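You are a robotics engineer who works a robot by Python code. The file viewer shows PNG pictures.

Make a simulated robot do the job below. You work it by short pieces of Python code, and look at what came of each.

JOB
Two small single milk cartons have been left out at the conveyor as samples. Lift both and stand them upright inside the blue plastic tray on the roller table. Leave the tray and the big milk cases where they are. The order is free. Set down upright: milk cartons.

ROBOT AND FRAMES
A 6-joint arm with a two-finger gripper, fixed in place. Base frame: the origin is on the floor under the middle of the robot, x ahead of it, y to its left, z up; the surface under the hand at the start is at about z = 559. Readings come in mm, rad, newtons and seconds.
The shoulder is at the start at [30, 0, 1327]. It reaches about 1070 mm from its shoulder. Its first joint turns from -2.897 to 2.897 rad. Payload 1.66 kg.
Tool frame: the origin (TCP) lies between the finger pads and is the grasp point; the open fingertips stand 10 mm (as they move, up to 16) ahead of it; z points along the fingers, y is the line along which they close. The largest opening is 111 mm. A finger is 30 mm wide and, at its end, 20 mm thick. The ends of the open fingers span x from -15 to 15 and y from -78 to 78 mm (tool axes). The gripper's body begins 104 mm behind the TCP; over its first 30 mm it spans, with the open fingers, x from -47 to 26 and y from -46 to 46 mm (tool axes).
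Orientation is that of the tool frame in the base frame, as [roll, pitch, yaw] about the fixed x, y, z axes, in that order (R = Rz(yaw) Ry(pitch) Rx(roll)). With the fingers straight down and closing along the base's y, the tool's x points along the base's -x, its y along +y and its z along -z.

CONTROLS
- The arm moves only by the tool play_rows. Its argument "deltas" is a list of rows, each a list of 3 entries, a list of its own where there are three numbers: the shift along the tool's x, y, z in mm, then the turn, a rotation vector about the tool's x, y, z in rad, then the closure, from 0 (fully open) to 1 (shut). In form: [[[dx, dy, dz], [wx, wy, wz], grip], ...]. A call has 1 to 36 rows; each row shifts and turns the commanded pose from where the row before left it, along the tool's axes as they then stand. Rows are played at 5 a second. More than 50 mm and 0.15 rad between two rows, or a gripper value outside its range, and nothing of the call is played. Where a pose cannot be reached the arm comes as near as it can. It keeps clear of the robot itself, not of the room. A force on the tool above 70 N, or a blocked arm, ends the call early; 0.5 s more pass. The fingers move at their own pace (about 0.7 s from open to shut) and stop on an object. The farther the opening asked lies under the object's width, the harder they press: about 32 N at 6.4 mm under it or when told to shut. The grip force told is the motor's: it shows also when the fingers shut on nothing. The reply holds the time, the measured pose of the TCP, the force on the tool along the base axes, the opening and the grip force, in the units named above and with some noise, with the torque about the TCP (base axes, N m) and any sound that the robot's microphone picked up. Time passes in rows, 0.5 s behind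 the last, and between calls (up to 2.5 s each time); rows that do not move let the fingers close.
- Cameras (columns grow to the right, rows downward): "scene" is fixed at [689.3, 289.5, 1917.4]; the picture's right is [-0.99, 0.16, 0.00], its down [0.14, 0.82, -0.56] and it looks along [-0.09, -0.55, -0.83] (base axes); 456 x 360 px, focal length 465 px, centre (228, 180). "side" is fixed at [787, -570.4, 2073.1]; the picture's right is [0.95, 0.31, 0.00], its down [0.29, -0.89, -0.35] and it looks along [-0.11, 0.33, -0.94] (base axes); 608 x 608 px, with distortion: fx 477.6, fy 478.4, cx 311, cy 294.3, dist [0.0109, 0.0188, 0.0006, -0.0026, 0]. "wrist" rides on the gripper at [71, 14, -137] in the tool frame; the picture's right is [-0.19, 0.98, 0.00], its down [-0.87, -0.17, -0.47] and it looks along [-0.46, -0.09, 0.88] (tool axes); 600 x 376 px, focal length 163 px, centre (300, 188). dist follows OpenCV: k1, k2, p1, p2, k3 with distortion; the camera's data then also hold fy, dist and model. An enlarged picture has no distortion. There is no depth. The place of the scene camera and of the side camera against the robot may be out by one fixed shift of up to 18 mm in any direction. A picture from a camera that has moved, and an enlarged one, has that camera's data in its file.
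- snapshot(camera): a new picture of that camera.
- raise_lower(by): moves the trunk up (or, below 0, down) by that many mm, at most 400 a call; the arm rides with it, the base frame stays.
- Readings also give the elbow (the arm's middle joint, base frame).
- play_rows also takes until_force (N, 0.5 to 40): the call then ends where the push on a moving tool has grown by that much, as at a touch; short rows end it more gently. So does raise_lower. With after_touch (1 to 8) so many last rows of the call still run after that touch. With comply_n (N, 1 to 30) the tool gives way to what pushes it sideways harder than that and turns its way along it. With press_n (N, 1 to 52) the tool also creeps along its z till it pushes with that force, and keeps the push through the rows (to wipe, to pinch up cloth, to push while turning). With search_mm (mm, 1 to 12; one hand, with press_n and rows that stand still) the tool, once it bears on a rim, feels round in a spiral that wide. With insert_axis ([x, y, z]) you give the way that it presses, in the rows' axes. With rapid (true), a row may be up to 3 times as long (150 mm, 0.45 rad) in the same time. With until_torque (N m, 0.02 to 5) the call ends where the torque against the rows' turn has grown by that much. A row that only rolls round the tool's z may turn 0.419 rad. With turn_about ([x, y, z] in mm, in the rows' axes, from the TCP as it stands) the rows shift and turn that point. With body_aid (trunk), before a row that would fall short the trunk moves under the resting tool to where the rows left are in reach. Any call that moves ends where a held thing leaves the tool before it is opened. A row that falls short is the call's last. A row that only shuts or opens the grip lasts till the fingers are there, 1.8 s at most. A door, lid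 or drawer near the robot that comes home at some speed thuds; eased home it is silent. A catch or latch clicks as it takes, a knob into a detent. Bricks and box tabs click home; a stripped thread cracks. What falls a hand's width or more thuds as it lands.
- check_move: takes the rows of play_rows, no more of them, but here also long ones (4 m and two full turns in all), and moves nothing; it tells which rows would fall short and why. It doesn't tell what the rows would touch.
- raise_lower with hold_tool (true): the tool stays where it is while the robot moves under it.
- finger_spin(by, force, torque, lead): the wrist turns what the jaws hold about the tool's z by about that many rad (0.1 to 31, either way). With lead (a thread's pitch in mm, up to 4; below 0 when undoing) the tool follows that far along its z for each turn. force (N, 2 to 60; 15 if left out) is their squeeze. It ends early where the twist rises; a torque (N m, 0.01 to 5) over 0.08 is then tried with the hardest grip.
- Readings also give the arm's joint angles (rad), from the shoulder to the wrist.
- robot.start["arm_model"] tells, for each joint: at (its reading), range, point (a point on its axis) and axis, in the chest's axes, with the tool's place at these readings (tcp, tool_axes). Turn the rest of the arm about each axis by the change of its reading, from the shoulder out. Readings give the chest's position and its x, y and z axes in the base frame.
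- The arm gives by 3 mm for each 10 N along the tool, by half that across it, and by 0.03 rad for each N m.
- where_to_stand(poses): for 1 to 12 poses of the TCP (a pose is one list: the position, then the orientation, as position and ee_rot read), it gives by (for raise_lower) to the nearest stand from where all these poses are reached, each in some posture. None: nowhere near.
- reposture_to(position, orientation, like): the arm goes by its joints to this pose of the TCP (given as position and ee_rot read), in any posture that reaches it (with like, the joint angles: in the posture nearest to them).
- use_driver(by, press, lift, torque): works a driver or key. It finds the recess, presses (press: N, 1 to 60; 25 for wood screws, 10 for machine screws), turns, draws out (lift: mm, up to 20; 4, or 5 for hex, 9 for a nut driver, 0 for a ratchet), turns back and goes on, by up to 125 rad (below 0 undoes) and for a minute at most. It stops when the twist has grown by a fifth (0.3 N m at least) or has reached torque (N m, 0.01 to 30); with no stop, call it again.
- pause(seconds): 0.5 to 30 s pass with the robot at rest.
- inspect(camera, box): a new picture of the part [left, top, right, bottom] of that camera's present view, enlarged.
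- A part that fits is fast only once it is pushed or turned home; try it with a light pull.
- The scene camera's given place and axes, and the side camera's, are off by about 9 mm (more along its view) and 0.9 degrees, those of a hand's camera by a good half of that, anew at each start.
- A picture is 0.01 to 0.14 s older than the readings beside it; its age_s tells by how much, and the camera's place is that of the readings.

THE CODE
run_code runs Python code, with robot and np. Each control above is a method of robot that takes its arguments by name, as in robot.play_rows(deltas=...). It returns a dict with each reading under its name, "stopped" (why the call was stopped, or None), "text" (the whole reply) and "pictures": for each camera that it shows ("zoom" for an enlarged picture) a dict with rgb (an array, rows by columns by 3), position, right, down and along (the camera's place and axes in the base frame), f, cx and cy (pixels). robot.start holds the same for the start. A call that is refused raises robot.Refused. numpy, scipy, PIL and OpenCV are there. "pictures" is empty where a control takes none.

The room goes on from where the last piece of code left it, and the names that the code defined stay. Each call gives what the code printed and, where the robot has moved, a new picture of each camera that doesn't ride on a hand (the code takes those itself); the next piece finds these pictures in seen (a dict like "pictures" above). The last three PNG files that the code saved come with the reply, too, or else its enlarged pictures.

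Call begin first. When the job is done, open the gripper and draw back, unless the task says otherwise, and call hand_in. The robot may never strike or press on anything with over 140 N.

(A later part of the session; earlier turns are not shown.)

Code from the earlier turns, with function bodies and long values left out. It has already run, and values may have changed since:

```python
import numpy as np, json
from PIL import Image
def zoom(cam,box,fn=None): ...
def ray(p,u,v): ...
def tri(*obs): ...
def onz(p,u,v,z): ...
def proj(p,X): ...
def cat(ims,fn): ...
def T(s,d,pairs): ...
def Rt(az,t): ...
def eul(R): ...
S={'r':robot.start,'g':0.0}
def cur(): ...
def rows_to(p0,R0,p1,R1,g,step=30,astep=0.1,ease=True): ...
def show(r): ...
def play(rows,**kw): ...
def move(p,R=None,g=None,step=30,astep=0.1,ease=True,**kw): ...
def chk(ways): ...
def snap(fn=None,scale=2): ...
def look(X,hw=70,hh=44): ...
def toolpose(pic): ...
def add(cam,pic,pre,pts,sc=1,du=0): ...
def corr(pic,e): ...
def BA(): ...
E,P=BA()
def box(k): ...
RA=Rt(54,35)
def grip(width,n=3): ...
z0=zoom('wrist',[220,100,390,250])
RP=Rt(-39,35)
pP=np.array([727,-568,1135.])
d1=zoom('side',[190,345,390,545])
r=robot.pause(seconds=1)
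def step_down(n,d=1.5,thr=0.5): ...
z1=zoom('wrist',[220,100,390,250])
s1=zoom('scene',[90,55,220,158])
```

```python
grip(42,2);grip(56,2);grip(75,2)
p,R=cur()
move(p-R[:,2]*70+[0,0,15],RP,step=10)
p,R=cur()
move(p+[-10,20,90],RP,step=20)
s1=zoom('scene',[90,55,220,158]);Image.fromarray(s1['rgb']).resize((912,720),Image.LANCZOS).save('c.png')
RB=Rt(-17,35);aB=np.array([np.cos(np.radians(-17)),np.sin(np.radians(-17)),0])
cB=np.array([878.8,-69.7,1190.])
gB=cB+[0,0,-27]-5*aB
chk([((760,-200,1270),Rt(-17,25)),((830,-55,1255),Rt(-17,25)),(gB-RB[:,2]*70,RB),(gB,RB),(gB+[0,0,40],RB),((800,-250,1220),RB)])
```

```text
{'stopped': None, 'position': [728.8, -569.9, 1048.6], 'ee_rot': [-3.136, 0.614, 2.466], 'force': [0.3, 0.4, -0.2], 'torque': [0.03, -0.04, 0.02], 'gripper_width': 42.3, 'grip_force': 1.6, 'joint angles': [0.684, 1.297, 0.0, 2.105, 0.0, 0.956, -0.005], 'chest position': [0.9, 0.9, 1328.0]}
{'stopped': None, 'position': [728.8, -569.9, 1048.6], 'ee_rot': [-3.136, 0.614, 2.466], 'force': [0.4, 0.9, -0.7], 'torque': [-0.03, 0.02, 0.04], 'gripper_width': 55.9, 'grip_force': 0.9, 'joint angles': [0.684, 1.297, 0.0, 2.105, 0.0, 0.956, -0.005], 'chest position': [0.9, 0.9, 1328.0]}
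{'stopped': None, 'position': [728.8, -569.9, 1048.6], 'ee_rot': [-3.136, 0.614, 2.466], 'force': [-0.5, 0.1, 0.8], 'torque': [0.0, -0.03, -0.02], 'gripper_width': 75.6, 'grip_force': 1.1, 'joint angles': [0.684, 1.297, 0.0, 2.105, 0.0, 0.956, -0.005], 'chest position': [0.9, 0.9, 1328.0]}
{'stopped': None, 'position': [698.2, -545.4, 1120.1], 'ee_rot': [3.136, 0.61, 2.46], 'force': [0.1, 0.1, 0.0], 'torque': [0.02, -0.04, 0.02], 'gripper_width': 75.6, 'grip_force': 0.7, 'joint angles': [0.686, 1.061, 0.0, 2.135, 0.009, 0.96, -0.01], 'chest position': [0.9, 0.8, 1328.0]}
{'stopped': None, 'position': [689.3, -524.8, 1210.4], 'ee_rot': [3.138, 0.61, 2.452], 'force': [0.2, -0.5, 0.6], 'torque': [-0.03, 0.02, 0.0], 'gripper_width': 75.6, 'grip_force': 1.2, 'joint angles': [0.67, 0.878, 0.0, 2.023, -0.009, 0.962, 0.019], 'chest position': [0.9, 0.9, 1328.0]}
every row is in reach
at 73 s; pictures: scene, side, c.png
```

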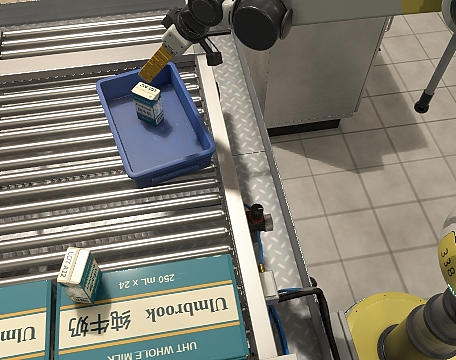

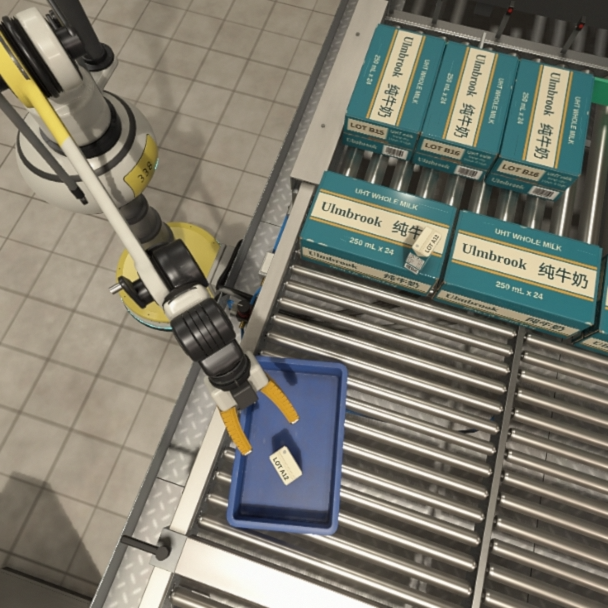

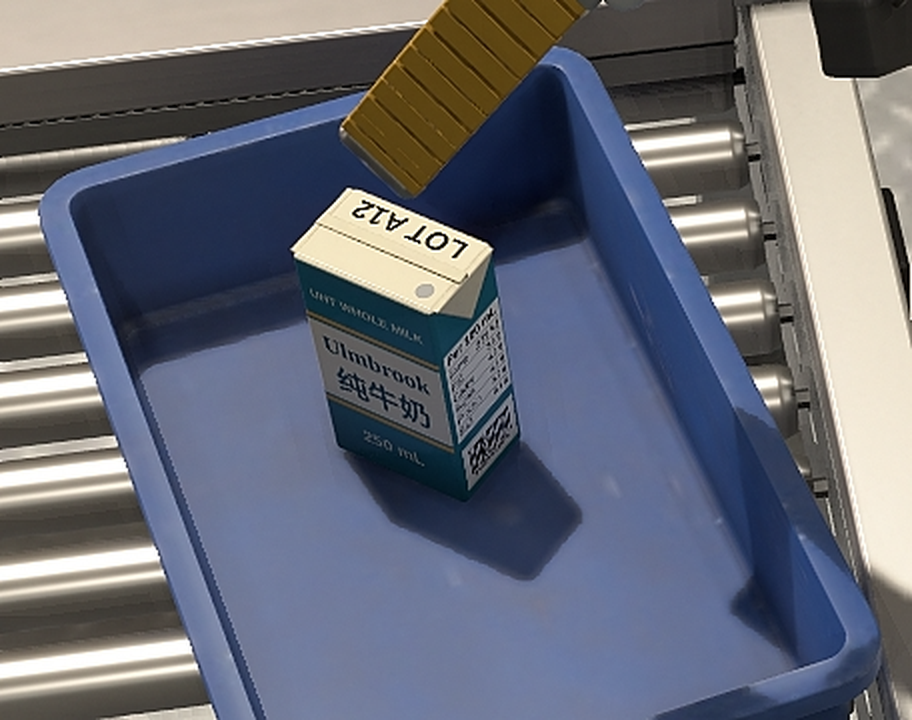

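```python
move((760,-200,1275),Rt(-17,25),g=0,step=30)
move((835,-57,1258),Rt(-17,25),step=25)
wB1=look(cB-[0,0,25],80,50)
move(gB-RB[:,2]*70,RB,step=12,astep=0.06)
wB2=look(cB-[0,0,40],90,57)
for z,fn in((wB1,'a.png'),(wB2,'b.png')):
    Image.fromarray(z['rgb']).resize((1200,752),Image.LANCZOS).save(fn);print([(proj(corr(z,E['w']),P['B%d'%i])*2).round() for i in range(5)])
```

```text
{'stopped': None, 'position': [758.4, -198.0, 1273.4], 'ee_rot': [-3.134, 0.437, 2.85], 'force': [-0.1, 0.9, 0.0], 'torque': [0.0, 0.01, -0.02], 'gripper_width': 110.6, 'grip_force': 0.1, 'joint angles': [0.262, 0.654, 0.0, 1.941, -0.021, 1.134, 0.037], 'chest position': [0.7, 1.0, 1328.0]}
{'stopped': None, 'position': [834.6, -58.6, 1259.8], 'ee_rot': [3.14, 0.432, 2.845], 'force': [0.1, -0.9, 0.7], 'torque': [-0.02, -0.01, -0.01], 'gripper_width': 110.6, 'grip_force': 0.0, 'joint angles': [0.04, 0.82, 0.0, 1.857, -0.115, 1.152, 0.279], 'chest position': [1.0, 0.9, 1328.0]}
{'stopped': None, 'position': [835.7, -56.4, 1220.0], 'ee_rot': [3.138, 0.617, 2.848], 'force': [0.2, 0.6, 0.1], 'torque': [-0.06, -0.02, 0.01], 'gripper_width': 110.6, 'grip_force': 0.1, 'joint angles': [0.021, 0.789, 0.0, 2.079, -0.187, 0.979, 0.33], 'chest position': [0.9, 1.2, 1328.0]}
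[array([455., 459.]), array([505., 584.]), array([814., 527.]), array([807., 387.]), array([515., 473.])]
[array([460., 558.]), array([511., 634.]), array([810., 580.]), array([812., 487.]), array([520., 560.])]
at 81 s; pictures: scene, side, a.png, b.png
```

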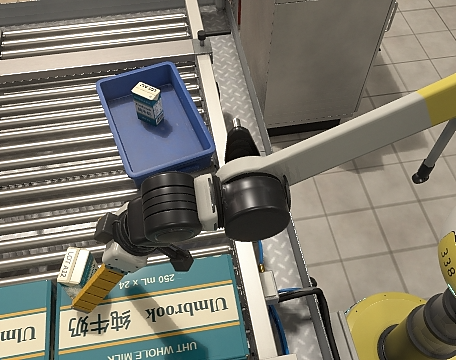

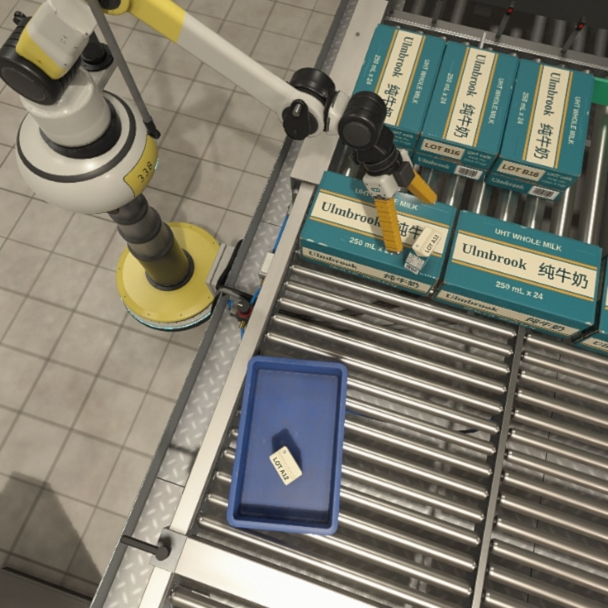

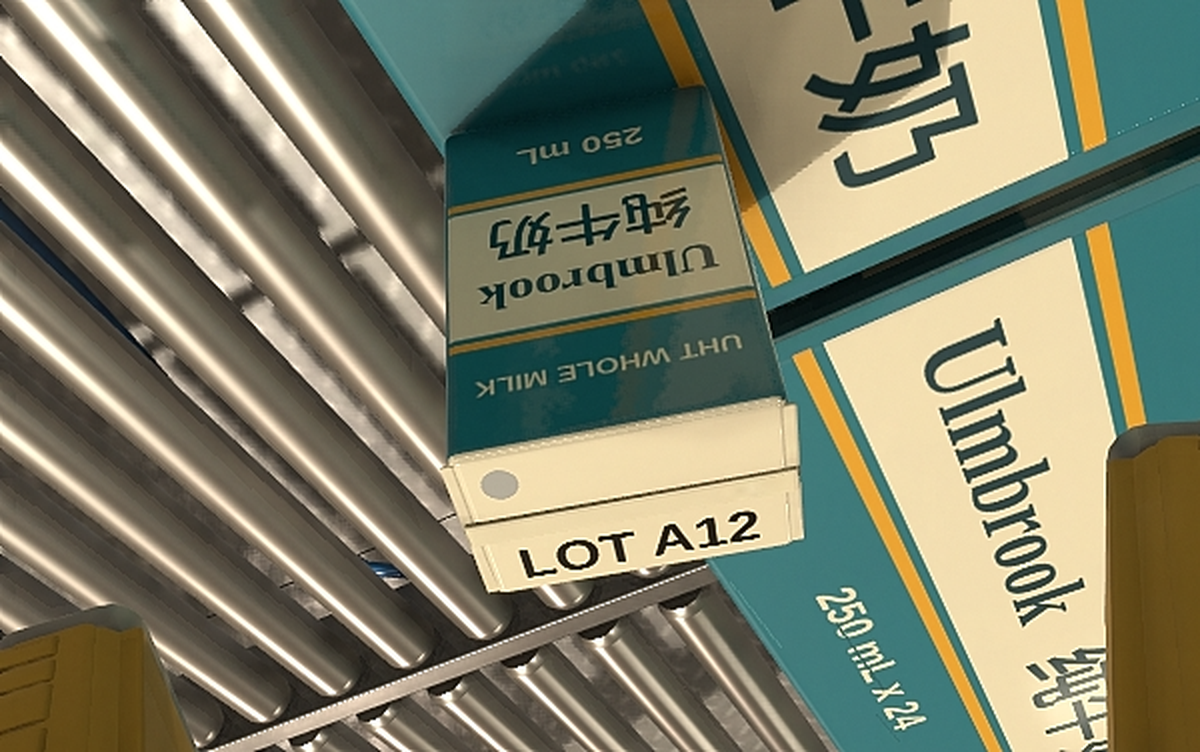

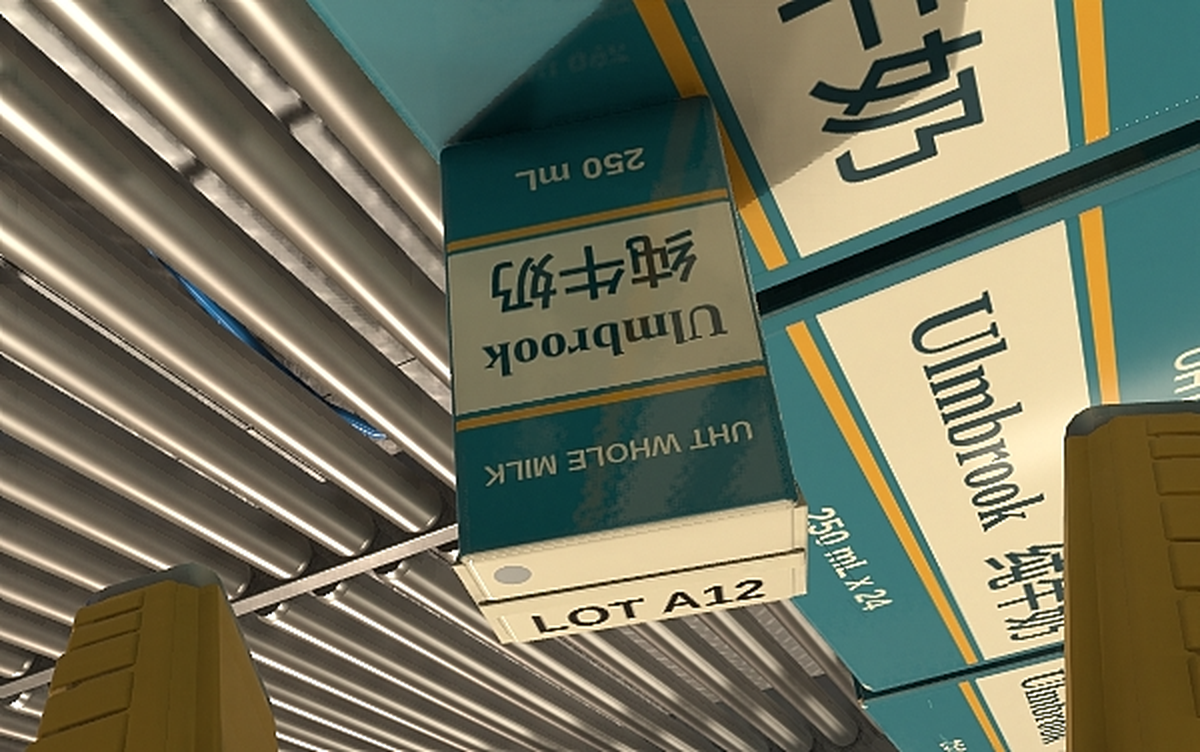

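```python
add('w',wB1,'B',[(442,468),(487,592),(803,538),(797,404),(499,485),(445,137),(706,86)],2)
add('w',wB2,'B',[(454,566),(502,644),(806,594),(806,504),(513,574),(440,150),(708,96)],2)
E,P=BA();box('A');CB=box('B');print(P['B5'],P['B6'])
```

```text
rms 0.7502545693961079
[[ -5.6206  -2.8528   6.0624   0.0105   0.0038   0.0028]
 [ 10.0375 -12.168    1.3885  -0.0061   0.007    0.0097]
 [ -4.8768   3.4838  -5.0717   0.003    0.0045   0.0006]]
A [ 651.1   23.8 1190.9] [35.9, 61.9, 35.9, 61.8] 53.9
B [ 878.2  -71.7 1191.6] [37.6, 62.3, 36.8, 61.6] 72.9
[ 849.47785175  -92.49392623 1091.99108128] [ 867.20578691  -36.96344804 1091.89399429]
at 81 s; pictures: none, as the robot has not moved
```

```python
cB=CB.mean(0);gB=np.array([cB[0],cB[1],1162.])-6*aB
move(gB-RB[:,2]*50,RB,step=8)
move(gB,RB,step=8,until_force=5)
grip(80,3)
z0=zoom('wrist',[205,100,405,260])
s1=zoom('scene',[20,215,170,333]);d1=zoom('side',[370,170,480,280]);cat([s1['rgb'],d1['rgb']],'b.png');Image.fromarray(z0['rgb']).resize((1200,752),Image.LANCZOS).save('a.png')
```

```text
{'stopped': None, 'position': [845.5, -61.4, 1202.2], 'ee_rot': [3.14, 0.606, 2.838], 'force': [-0.4, -0.4, 0.4], 'torque': [-0.02, 0.0, 0.0], 'gripper_width': 110.6, 'grip_force': 0.1, 'joint angles': [0.028, 0.838, 0.0, 2.086, -0.185, 0.99, 0.332], 'chest position': [0.7, 0.9, 1328.0]}
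{'stopped': None, 'position': [872.4, -68.1, 1163.1], 'ee_rot': [3.139, 0.608, 2.846], 'force': [-0.4, -0.4, 0.1], 'torque': [0.04, 0.02, -0.03], 'gripper_width': 110.6, 'grip_force': 0.1, 'joint angles': [0.04, 0.963, 0.0, 2.096, -0.173, 0.986, 0.307], 'chest position': [0.9, 0.9, 1328.0]}
{'stopped': None, 'position': [872.2, -68.1, 1163.2], 'ee_rot': [3.139, 0.608, 2.846], 'force': [0.8, -0.8, -0.2], 'torque': [-0.01, -0.02, 0.02], 'gripper_width': 80.6, 'grip_force': 0.6, 'joint angles': [0.04, 0.963, 0.0, 2.096, -0.173, 0.986, 0.307], 'chest position': [0.9, 0.9, 1328.0]}
at 86 s; pictures: scene, side, b.png, a.png
```

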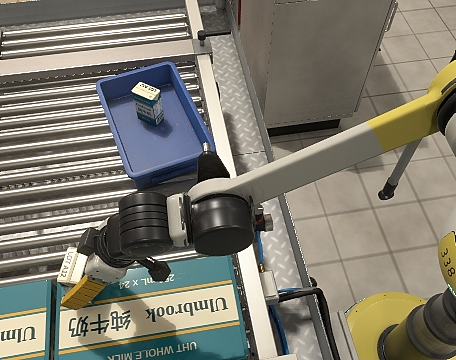

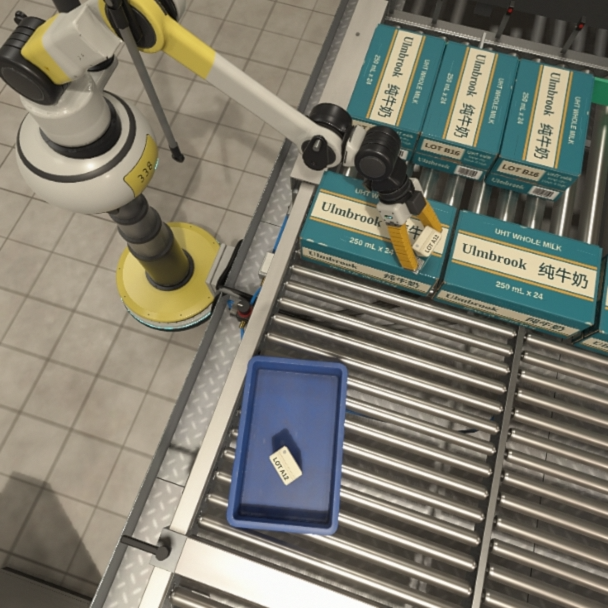

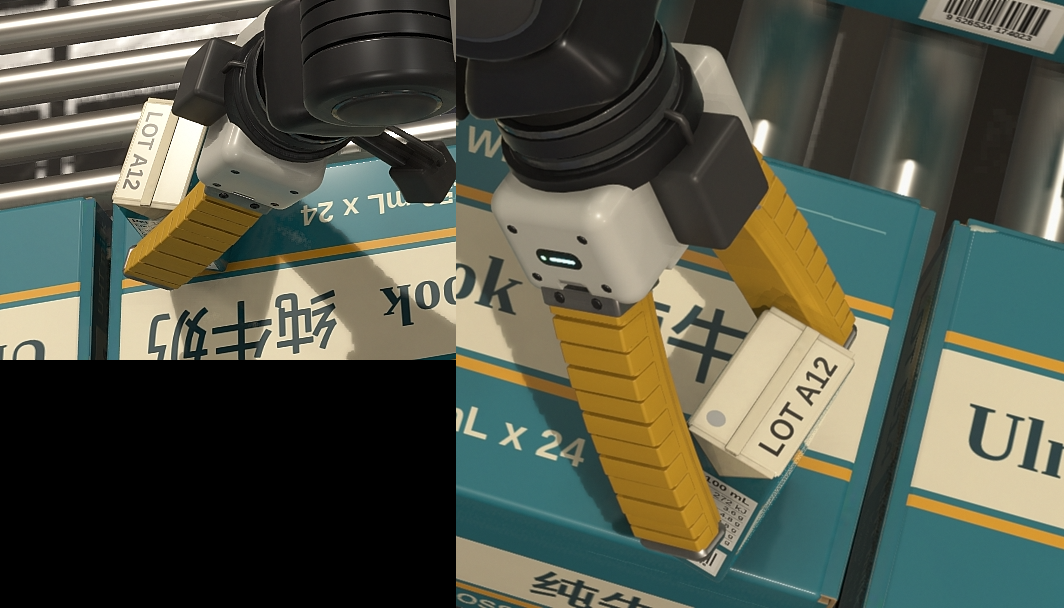

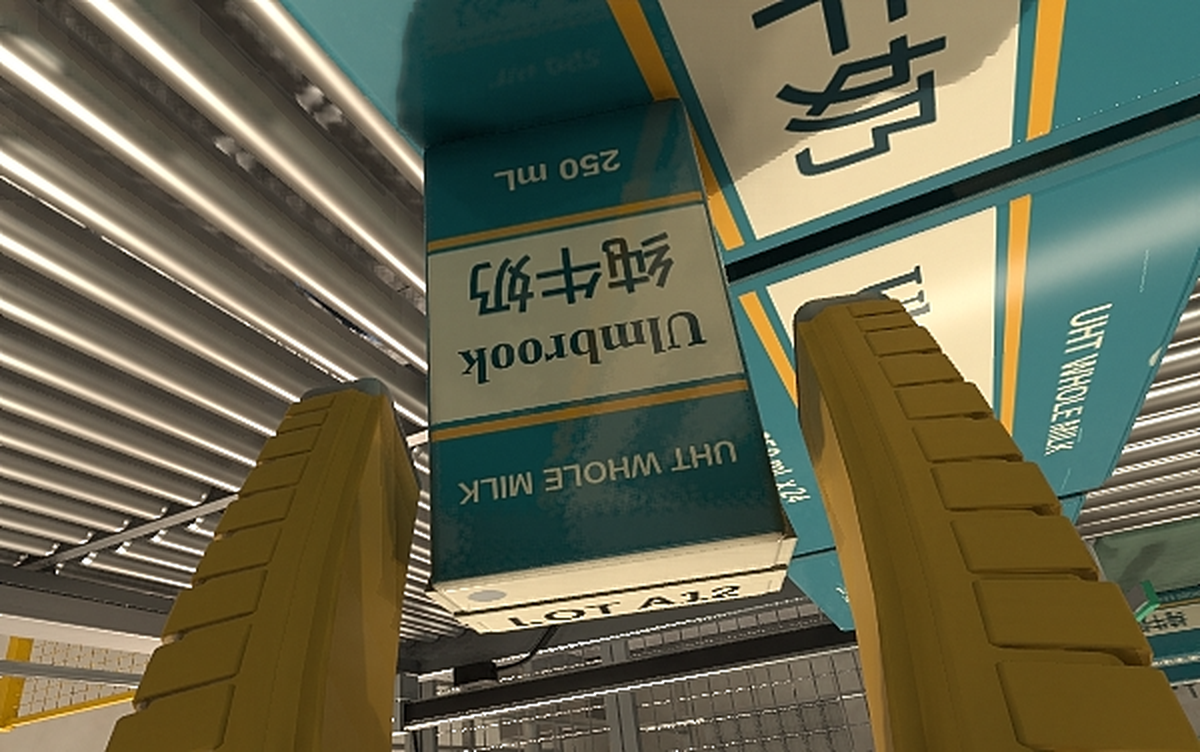

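```python
play([[[0,-1.8,0],[0,0,0],S['g']]]*1+[[[0,0,0],[0,0,0],S['g']]])
grip(70,2);grip(65,2);r=grip(59,3)
z0=zoom('wrist',[205,100,405,260])
pgB,_=cur()
if r['grip_force']>13:
    move(pgB+[0,0,15],RB,step=5)
    r=robot.pause(seconds=1);S['r']=r;show(r)
z1=zoom('wrist',[205,100,405,260]);cat([z0['rgb'],z1['rgb']],'a.png')
s1=zoom('scene',[20,215,170,333]);d1=zoom('side',[370,170,480,280]);cat([s1['rgb'],d1['rgb']],'b.png')
```

```text
{'stopped': None, 'position': [872.1, -70.2, 1162.9], 'ee_rot': [3.139, 0.608, 2.846], 'force': [0.5, 0.3, 0.0], 'torque': [0.01, -0.01, -0.02], 'gripper_width': 80.6, 'grip_force': 1.2, 'joint angles': [0.042, 0.962, 0.0, 2.096, -0.171, 0.986, 0.304], 'chest position': [0.9, 0.8, 1328.0]}
{'stopped': None, 'position': [872.1, -70.2, 1162.9], 'ee_rot': [3.139, 0.608, 2.846], 'force': [0.1, -0.5, 0.6], 'torque': [0.01, 0.0, -0.01], 'gripper_width': 69.9, 'grip_force': 1.1, 'joint angles': [0.042, 0.962, 0.0, 2.096, -0.169, 0.986, 0.304], 'chest position': [0.9, 0.9, 1328.0]}
{'stopped': None, 'position': [872.1, -70.1, 1162.9], 'ee_rot': [3.139, 0.608, 2.846], 'force': [-0.5, 0.1, -0.1], 'torque': [-0.01, 0.02, 0.0], 'gripper_width': 65.6, 'grip_force': 1.1, 'joint angles': [0.042, 0.962, 0.0, 2.096, -0.171, 0.986, 0.304], 'chest position': [0.9, 0.9, 1328.0]}
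{'stopped': None, 'position': [871.8, -70.0, 1163.2], 'ee_rot': [3.141, 0.608, 2.846], 'force': [-0.7, 0.4, -0.6], 'torque': [-0.04, 0.04, 0.0], 'gripper_width': 61.6, 'grip_force': 9.7, 'joint angles': [0.042, 0.962, 0.0, 2.096, -0.171, 0.986, 0.305], 'chest position': [0.8, 0.9, 1328.0]}
at 90 s; pictures: scene, side, a.png, b.png
```

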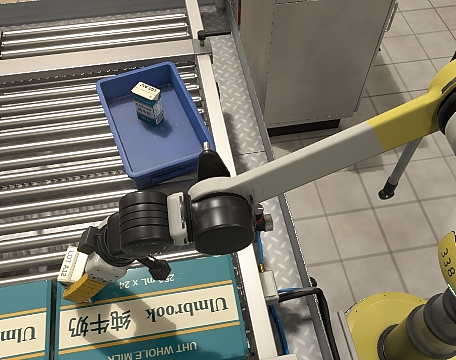

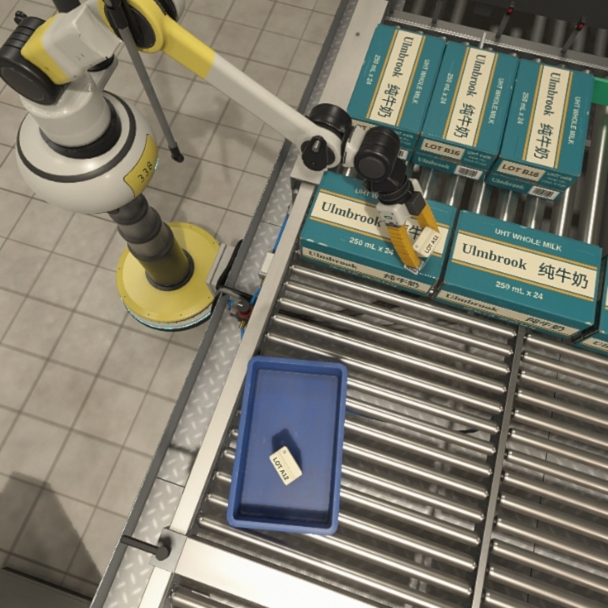

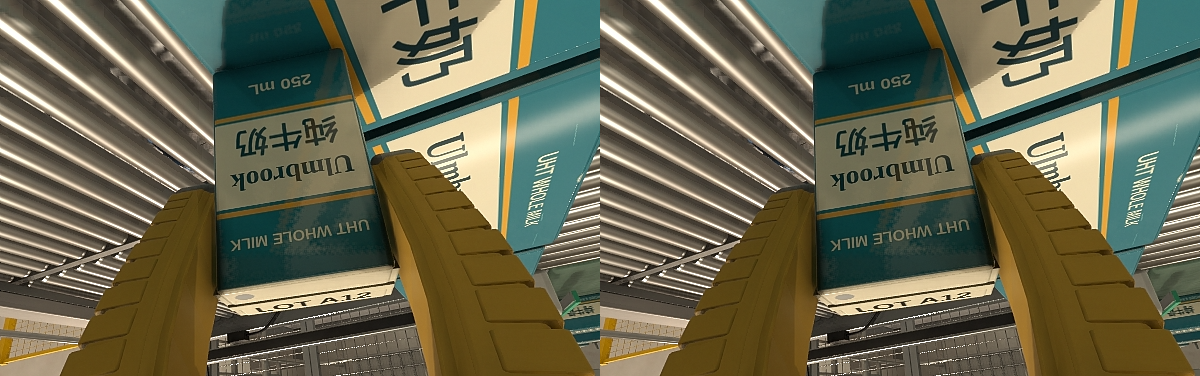

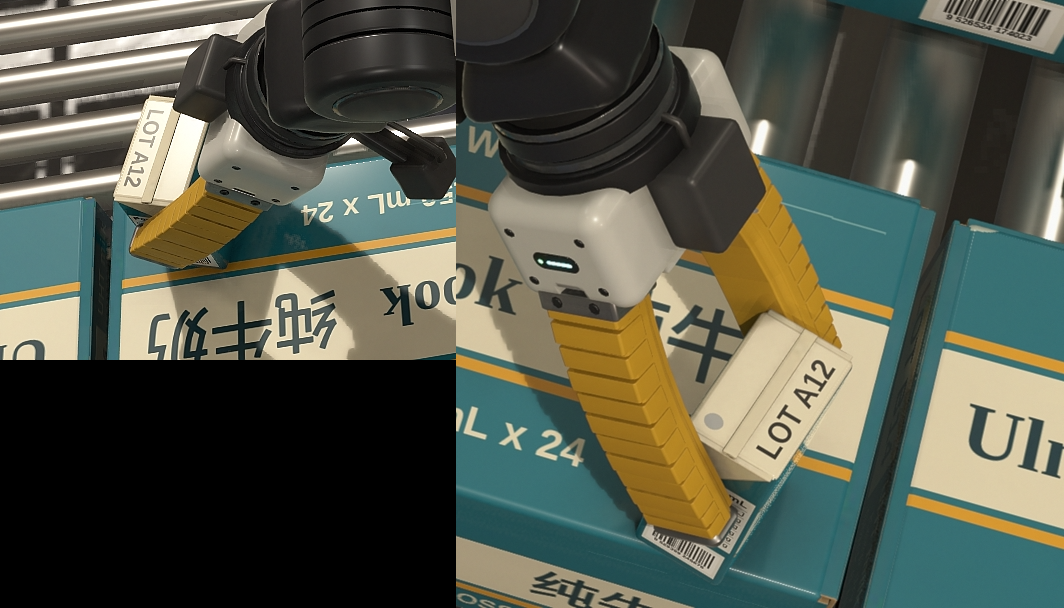

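```python
r=grip(57,6)
z0=zoom('wrist',[205,100,405,260])
pgB,_=cur()
if r['grip_force']>13:
    move(pgB+[0,0,15],RB,step=5)
    r=robot.pause(seconds=1);S['r']=r;show(r)
z1=zoom('wrist',[205,100,405,260]);cat([z0['rgb'],z1['rgb']],'a.png')
```

```text
{'stopped': None, 'position': [871.8, -70.0, 1163.1], 'ee_rot': [3.141, 0.608, 2.846], 'force': [0.4, 0.3, 0.4], 'torque': [0.0, -0.01, -0.02], 'gripper_width': 61.6, 'grip_force': 19.1, 'joint angles': [0.042, 0.962, 0.0, 2.096, -0.171, 0.986, 0.305], 'chest position': [0.9, 0.9, 1328.0]}
{'stopped': None, 'position': [870.9, -70.8, 1177.7], 'ee_rot': [3.141, 0.613, 2.846], 'force': [-0.3, 0.3, 0.1], 'torque': [-0.05, 0.0, 0.0], 'gripper_width': 61.6, 'grip_force': 12.3, 'joint angles': [0.042, 0.937, 0.0, 2.077, -0.175, 0.979, 0.307], 'chest position': [0.9, 1.0, 1328.0]}
{'stopped': None, 'position': [870.9, -70.8, 1177.7], 'ee_rot': [-3.14, 0.615, 2.846], 'force': [-0.1, 0.4, 0.3], 'torque': [-0.02, 0.03, 0.04], 'gripper_width': 61.6, 'grip_force': 18.9, 'joint angles': [0.042, 0.937, 0.0, 2.077, -0.175, 0.979, 0.307], 'chest position': [0.9, 0.9, 1328.0]}
at 95 s; pictures: scene, side, a.png
```

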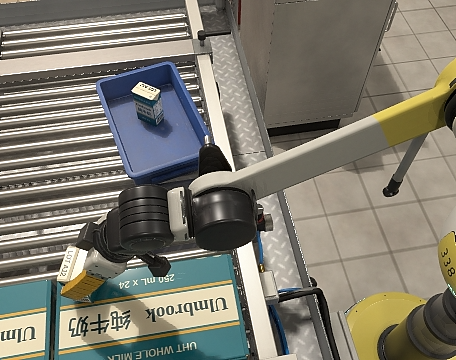

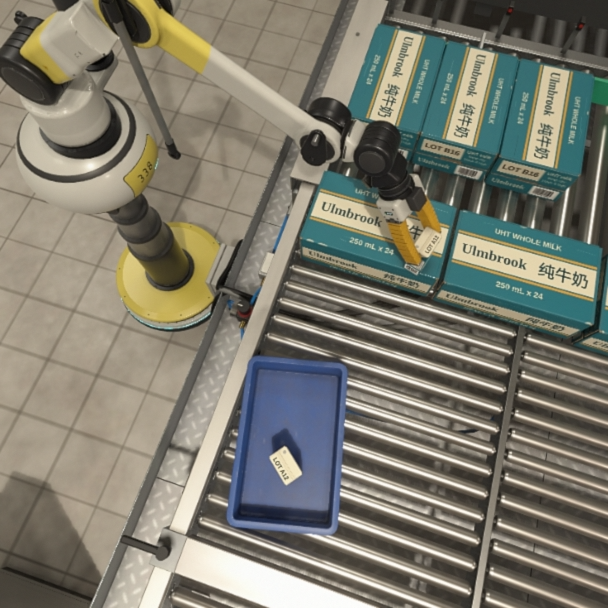

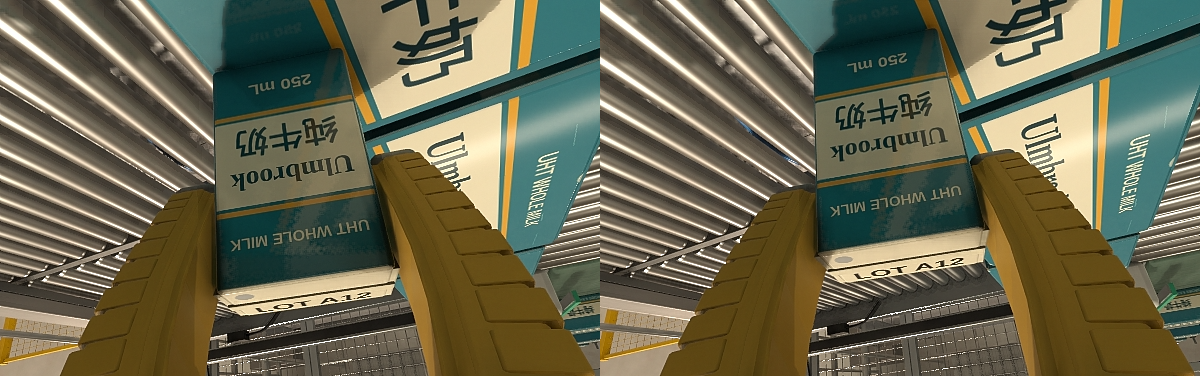

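```python
grip(78,3)
move(pgB+[0,0,-2],RB,step=5)
grip(68,3)
r=grip(56.5,5)
for i in range(2):
    r=play([[[0,0,0],[0,0,0],S['g']]]*2)
z0=zoom('wrist',[205,100,405,260])
pgB,_=cur()
move(pgB+[0,0,6],RB,step=3)
r=robot.pause(seconds=1);S['r']=r;show(r)
z1=zoom('wrist',[205,100,405,260]);cat([z0['rgb'],z1['rgb']],'a.png')
```

```text
{'stopped': None, 'position': [870.9, -70.8, 1177.7], 'ee_rot': [-3.14, 0.611, 2.848], 'force': [0.1, -0.5, 0.6], 'torque': [0.01, 0.04, -0.02], 'gripper_width': 78.3, 'grip_force': 0.8, 'joint angles': [0.042, 0.937, 0.0, 2.077, -0.175, 0.979, 0.307], 'chest position': [0.9, 0.9, 1328.0]}
{'stopped': None, 'position': [871.7, -71.4, 1161.8], 'ee_rot': [3.141, 0.616, 2.844], 'force': [-0.2, -0.3, 0.0], 'torque': [-0.01, 0.03, 0.01], 'gripper_width': 78.3, 'grip_force': 0.9, 'joint angles': [0.042, 0.962, 0.0, 2.105, -0.175, 0.979, 0.307], 'chest position': [0.9, 0.9, 1328.0]}
{'stopped': None, 'position': [871.7, -71.3, 1161.7], 'ee_rot': [3.141, 0.616, 2.844], 'force': [0.1, 0.2, 0.6], 'torque': [0.0, 0.0, -0.01], 'gripper_width': 68.6, 'grip_force': 1.2, 'joint angles': [0.042, 0.962, 0.0, 2.105, -0.175, 0.979, 0.307], 'chest position': [0.9, 0.9, 1328.0]}
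{'stopped': None, 'position': [872.2, -71.3, 1161.9], 'ee_rot': [3.141, 0.613, 2.847], 'force': [-1.3, 0.1, 0.0], 'torque': [-0.02, 0.04, -0.05], 'gripper_width': 61.3, 'grip_force': 19.5, 'joint angles': [0.042, 0.963, 0.0, 2.101, -0.175, 0.981, 0.307], 'chest position': [0.8, 0.9, 1328.0]}
{'stopped': None, 'position': [872.2, -71.3, 1161.9], 'ee_rot': [3.141, 0.613, 2.847], 'force': [-0.6, 0.3, -0.2], 'torque': [-0.01, 0.02, 0.04], 'gripper_width': 61.3, 'grip_force': 19.5, 'joint angles': [0.042, 0.963, 0.0, 2.101, -0.175, 0.981, 0.307], 'chest position': [0.8, 0.9, 1328.0]}
{'stopped': None, 'position': [872.2, -71.3, 1161.9], 'ee_rot': [3.141, 0.613, 2.847], 'force': [-1.8, 0.1, -0.1], 'torque': [0.03, 0.02, 0.01], 'gripper_width': 61.3, 'grip_force': 18.7, 'joint angles': [0.042, 0.963, 0.0, 2.101, -0.175, 0.981, 0.307], 'chest position': [0.8, 0.9, 1328.0]}
{'stopped': None, 'position': [873.1, -69.2, 1166.0], 'ee_rot': [3.14, 0.612, 2.839], 'force': [-0.6, -0.2, -2.7], 'torque': [-0.01, -0.02, 0.02], 'gripper_width': 61.3, 'grip_force': 19.2, 'joint angles': [0.038, 0.958, 0.0, 2.093, -0.182, 0.984, 0.321], 'chest position': [1.3, 0.9, 1328.0]}
{'stopped': None, 'position': [873.1, -69.1, 1166.0], 'ee_rot': [3.14, 0.612, 2.839], 'force': [-0.4, -0.1, -3.4], 'torque': [-0.03, 0.05, 0.0], 'gripper_width': 61.3, 'grip_force': 19.1, 'joint angles': [0.038, 0.958, 0.0, 2.093, -0.182, 0.984, 0.321], 'chest position': [1.2, 0.9, 1328.0]}
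at 103 s; pictures: scene, side, a.png
```

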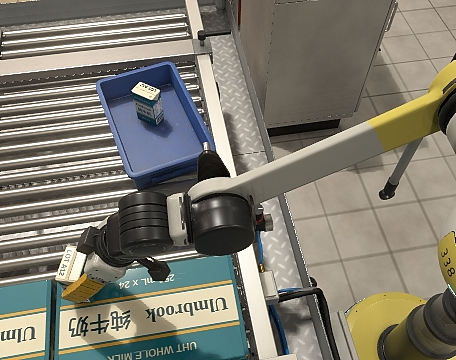

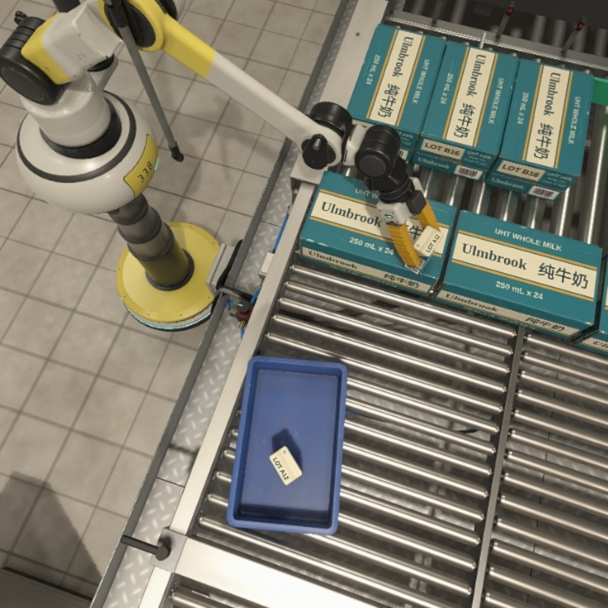

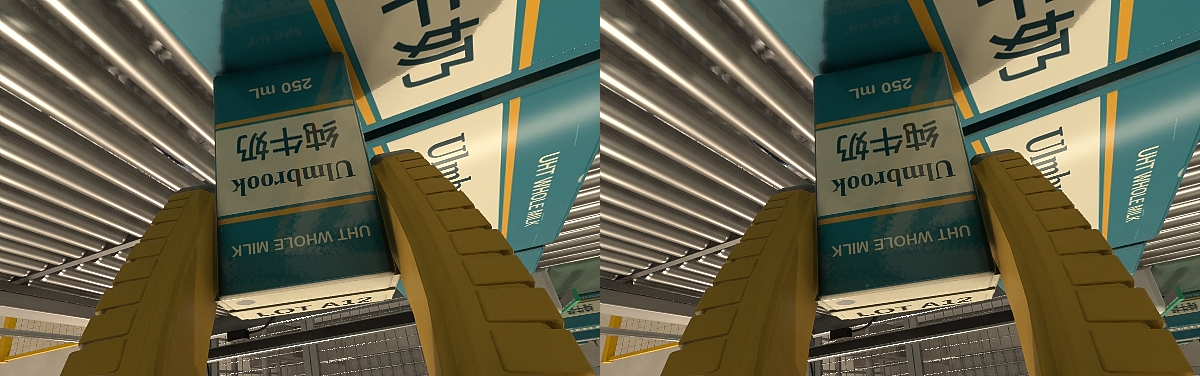

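```python
RQ=Rt(-33,35);aQ=np.array([np.cos(np.radians(-33)),np.sin(np.radians(-33)),0])
pQ=np.array([708,-450,0.])-6*aQ
r=move((865,-68,1205),RB,step=10)
assert r['gripper_width']>58 and r['force'][2]<-1
move((780,-260,1205),Rt(-24,35),step=20)
move(pQ+[0,0,1150],RQ,step=20)
z1=zoom('wrist',[205,100,405,260]);cat([z0['rgb'],z1['rgb']],'a.png')
s1=zoom('scene',[60,20,260,200]);d1=zoom('side',[190,345,390,545]);cat([s1['rgb'],d1['rgb']],'b.png')
w=snap('c.png')
```

```text
{'stopped': None, 'position': [863.1, -69.1, 1205.1], 'ee_rot': [-3.141, 0.608, 2.847], 'force': [-0.6, -1.4, -2.5], 'torque': [0.03, 0.0, 0.0], 'gripper_width': 61.3, 'grip_force': 19.6, 'joint angles': [0.04, 0.881, 0.0, 2.037, -0.175, 0.983, 0.307], 'chest position': [0.9, 0.9, 1328.0]}
{'stopped': None, 'position': [779.9, -259.6, 1205.5], 'ee_rot': [-3.14, 0.613, 2.721], 'force': [-0.6, -0.1, -2.2], 'torque': [0.03, 0.0, 0.0], 'gripper_width': 61.3, 'grip_force': 19.5, 'joint angles': [0.314, 0.77, 0.0, 2.14, -0.073, 0.962, 0.127], 'chest position': [1.2, 1.0, 1328.0]}
{'stopped': None, 'position': [703.8, -447.6, 1150.0], 'ee_rot': [3.14, 0.611, 2.567], 'force': [0.2, -0.3, -1.3], 'torque': [0.01, -0.01, -0.02], 'gripper_width': 61.3, 'grip_force': 19.0, 'joint angles': [0.59, 0.887, 0.0, 2.22, 0.012, 0.96, -0.019], 'chest position': [1.2, 0.5, 1328.0]}
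at 111 s; pictures: scene, side, a.png, b.png, c.png
```

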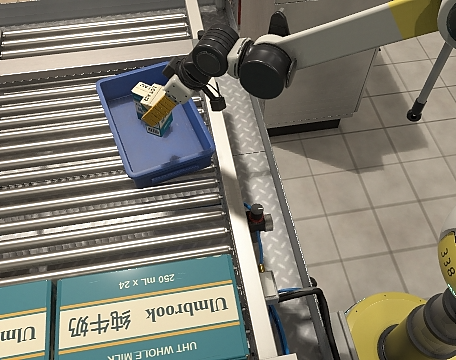

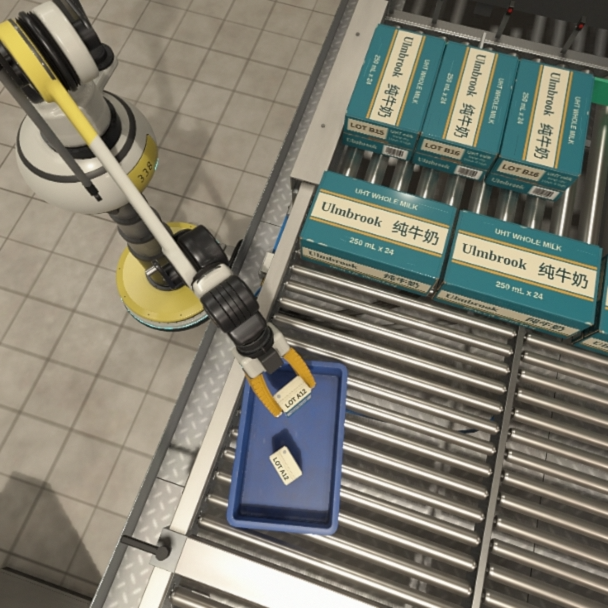

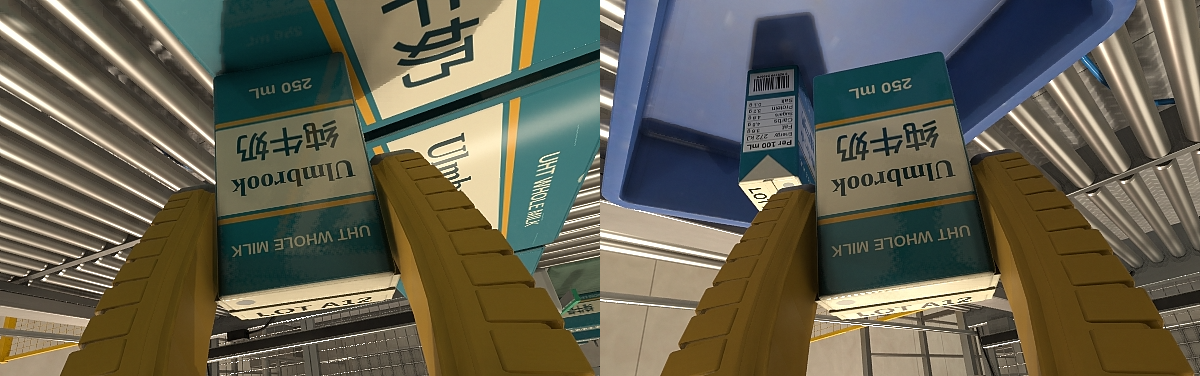

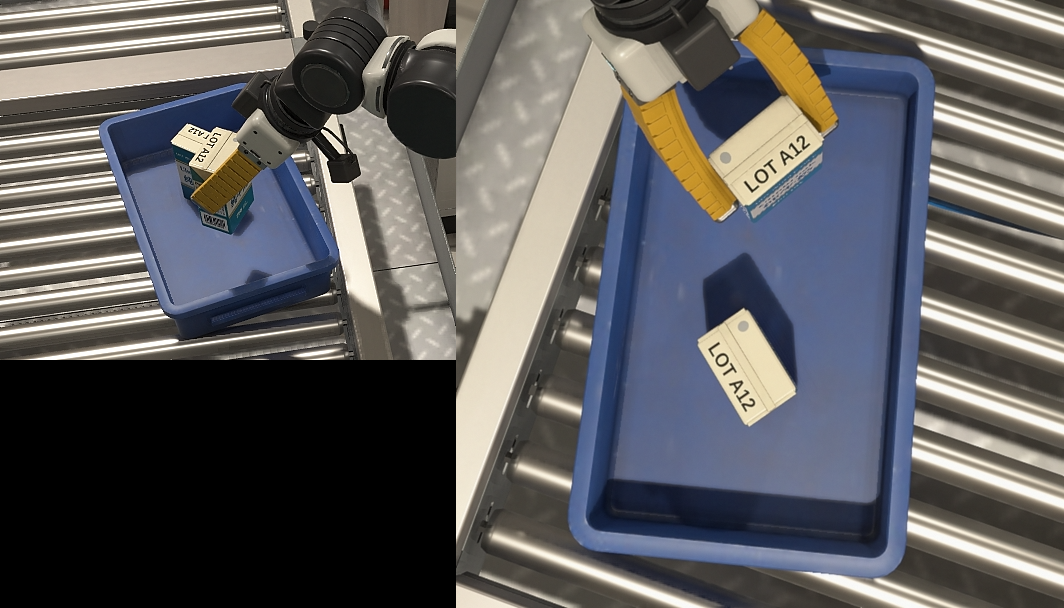

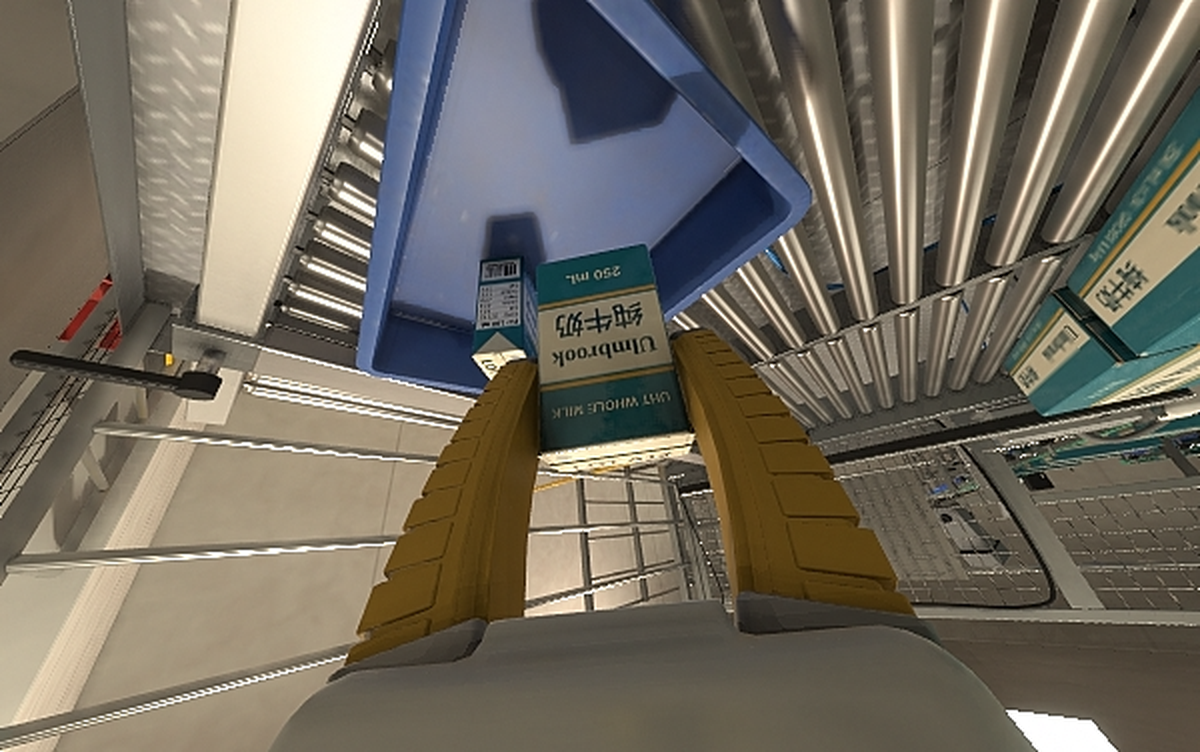

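```python
move((706,-454,1110),RQ,step=12)
move((706,-454,1060),RQ,step=10,until_force=6)
r=move((706,-454,1040),RQ,step=1.5,ease=False,until_force=3)
r=robot.pause(seconds=1);S['r']=r;show(r)
if r['force'][2]<-0.5: step_down(6,1.0,-0.3)
z1=zoom('wrist',[205,100,405,260]);cat([z0['rgb'],z1['rgb']],'a.png')
s1=zoom('scene',[90,70,240,188]);d1=zoom('side',[190,345,390,545]);cat([s1['rgb'],d1['rgb']],'b.png')
```

```text
{'stopped': None, 'position': [706.6, -454.1, 1109.5], 'ee_rot': [-3.141, 0.611, 2.567], 'force': [-0.6, -0.6, -3.1], 'torque': [0.01, 0.04, -0.02], 'gripper_width': 61.3, 'grip_force': 19.8, 'joint angles': [0.595, 0.969, 0.0, 2.279, 0.014, 0.96, -0.026], 'chest position': [1.1, 0.9, 1328.0]}
{'stopped': None, 'position': [706.1, -453.3, 1060.7], 'ee_rot': [-3.141, 0.61, 2.561], 'force': [1.0, -0.3, -2.8], 'torque': [0.03, 0.04, -0.04], 'gripper_width': 61.3, 'grip_force': 18.7, 'joint angles': [0.593, 1.059, 0.0, 2.358, 0.007, 0.96, -0.014], 'chest position': [1.2, 0.8, 1328.0]}
{'stopped': "stopped in row 12: the force on the tool changed by as much as was asked; the commanded pose now lies on the row's line, as far along as the tool got", 'position': [705.3, -455.3, 1046.6], 'ee_rot': [-3.141, 0.61, 2.568], 'force': [0.8, -0.2, -3.3], 'torque': [-0.01, 0.0, 0.03], 'gripper_width': 61.3, 'grip_force': 19.0, 'joint angles': [0.595, 1.087, 0.0, 2.374, 0.016, 0.962, -0.026], 'chest position': [1.0, 0.8, 1328.0]}
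  >> stopped in row 12: the force on the tool changed by as much as was asked; the commanded pose now lies on the row's line, as far along as the tool got
{'stopped': None, 'position': [705.5, -455.3, 1046.6], 'ee_rot': [-3.141, 0.61, 2.568], 'force': [-0.5, 0.1, -3.6], 'torque': [0.01, 0.04, 0.03], 'gripper_width': 61.3, 'grip_force': 19.0, 'joint angles': [0.595, 1.087, 0.0, 2.374, 0.016, 0.962, -0.026], 'chest position': [1.1, 0.8, 1328.0]}
[705.9, -453.0, 1047.6] [-0.4, -0.6, 0.1] [0.0, 0.0, -0.04] None
at 121 s; pictures: scene, side, a.png, b.png
```

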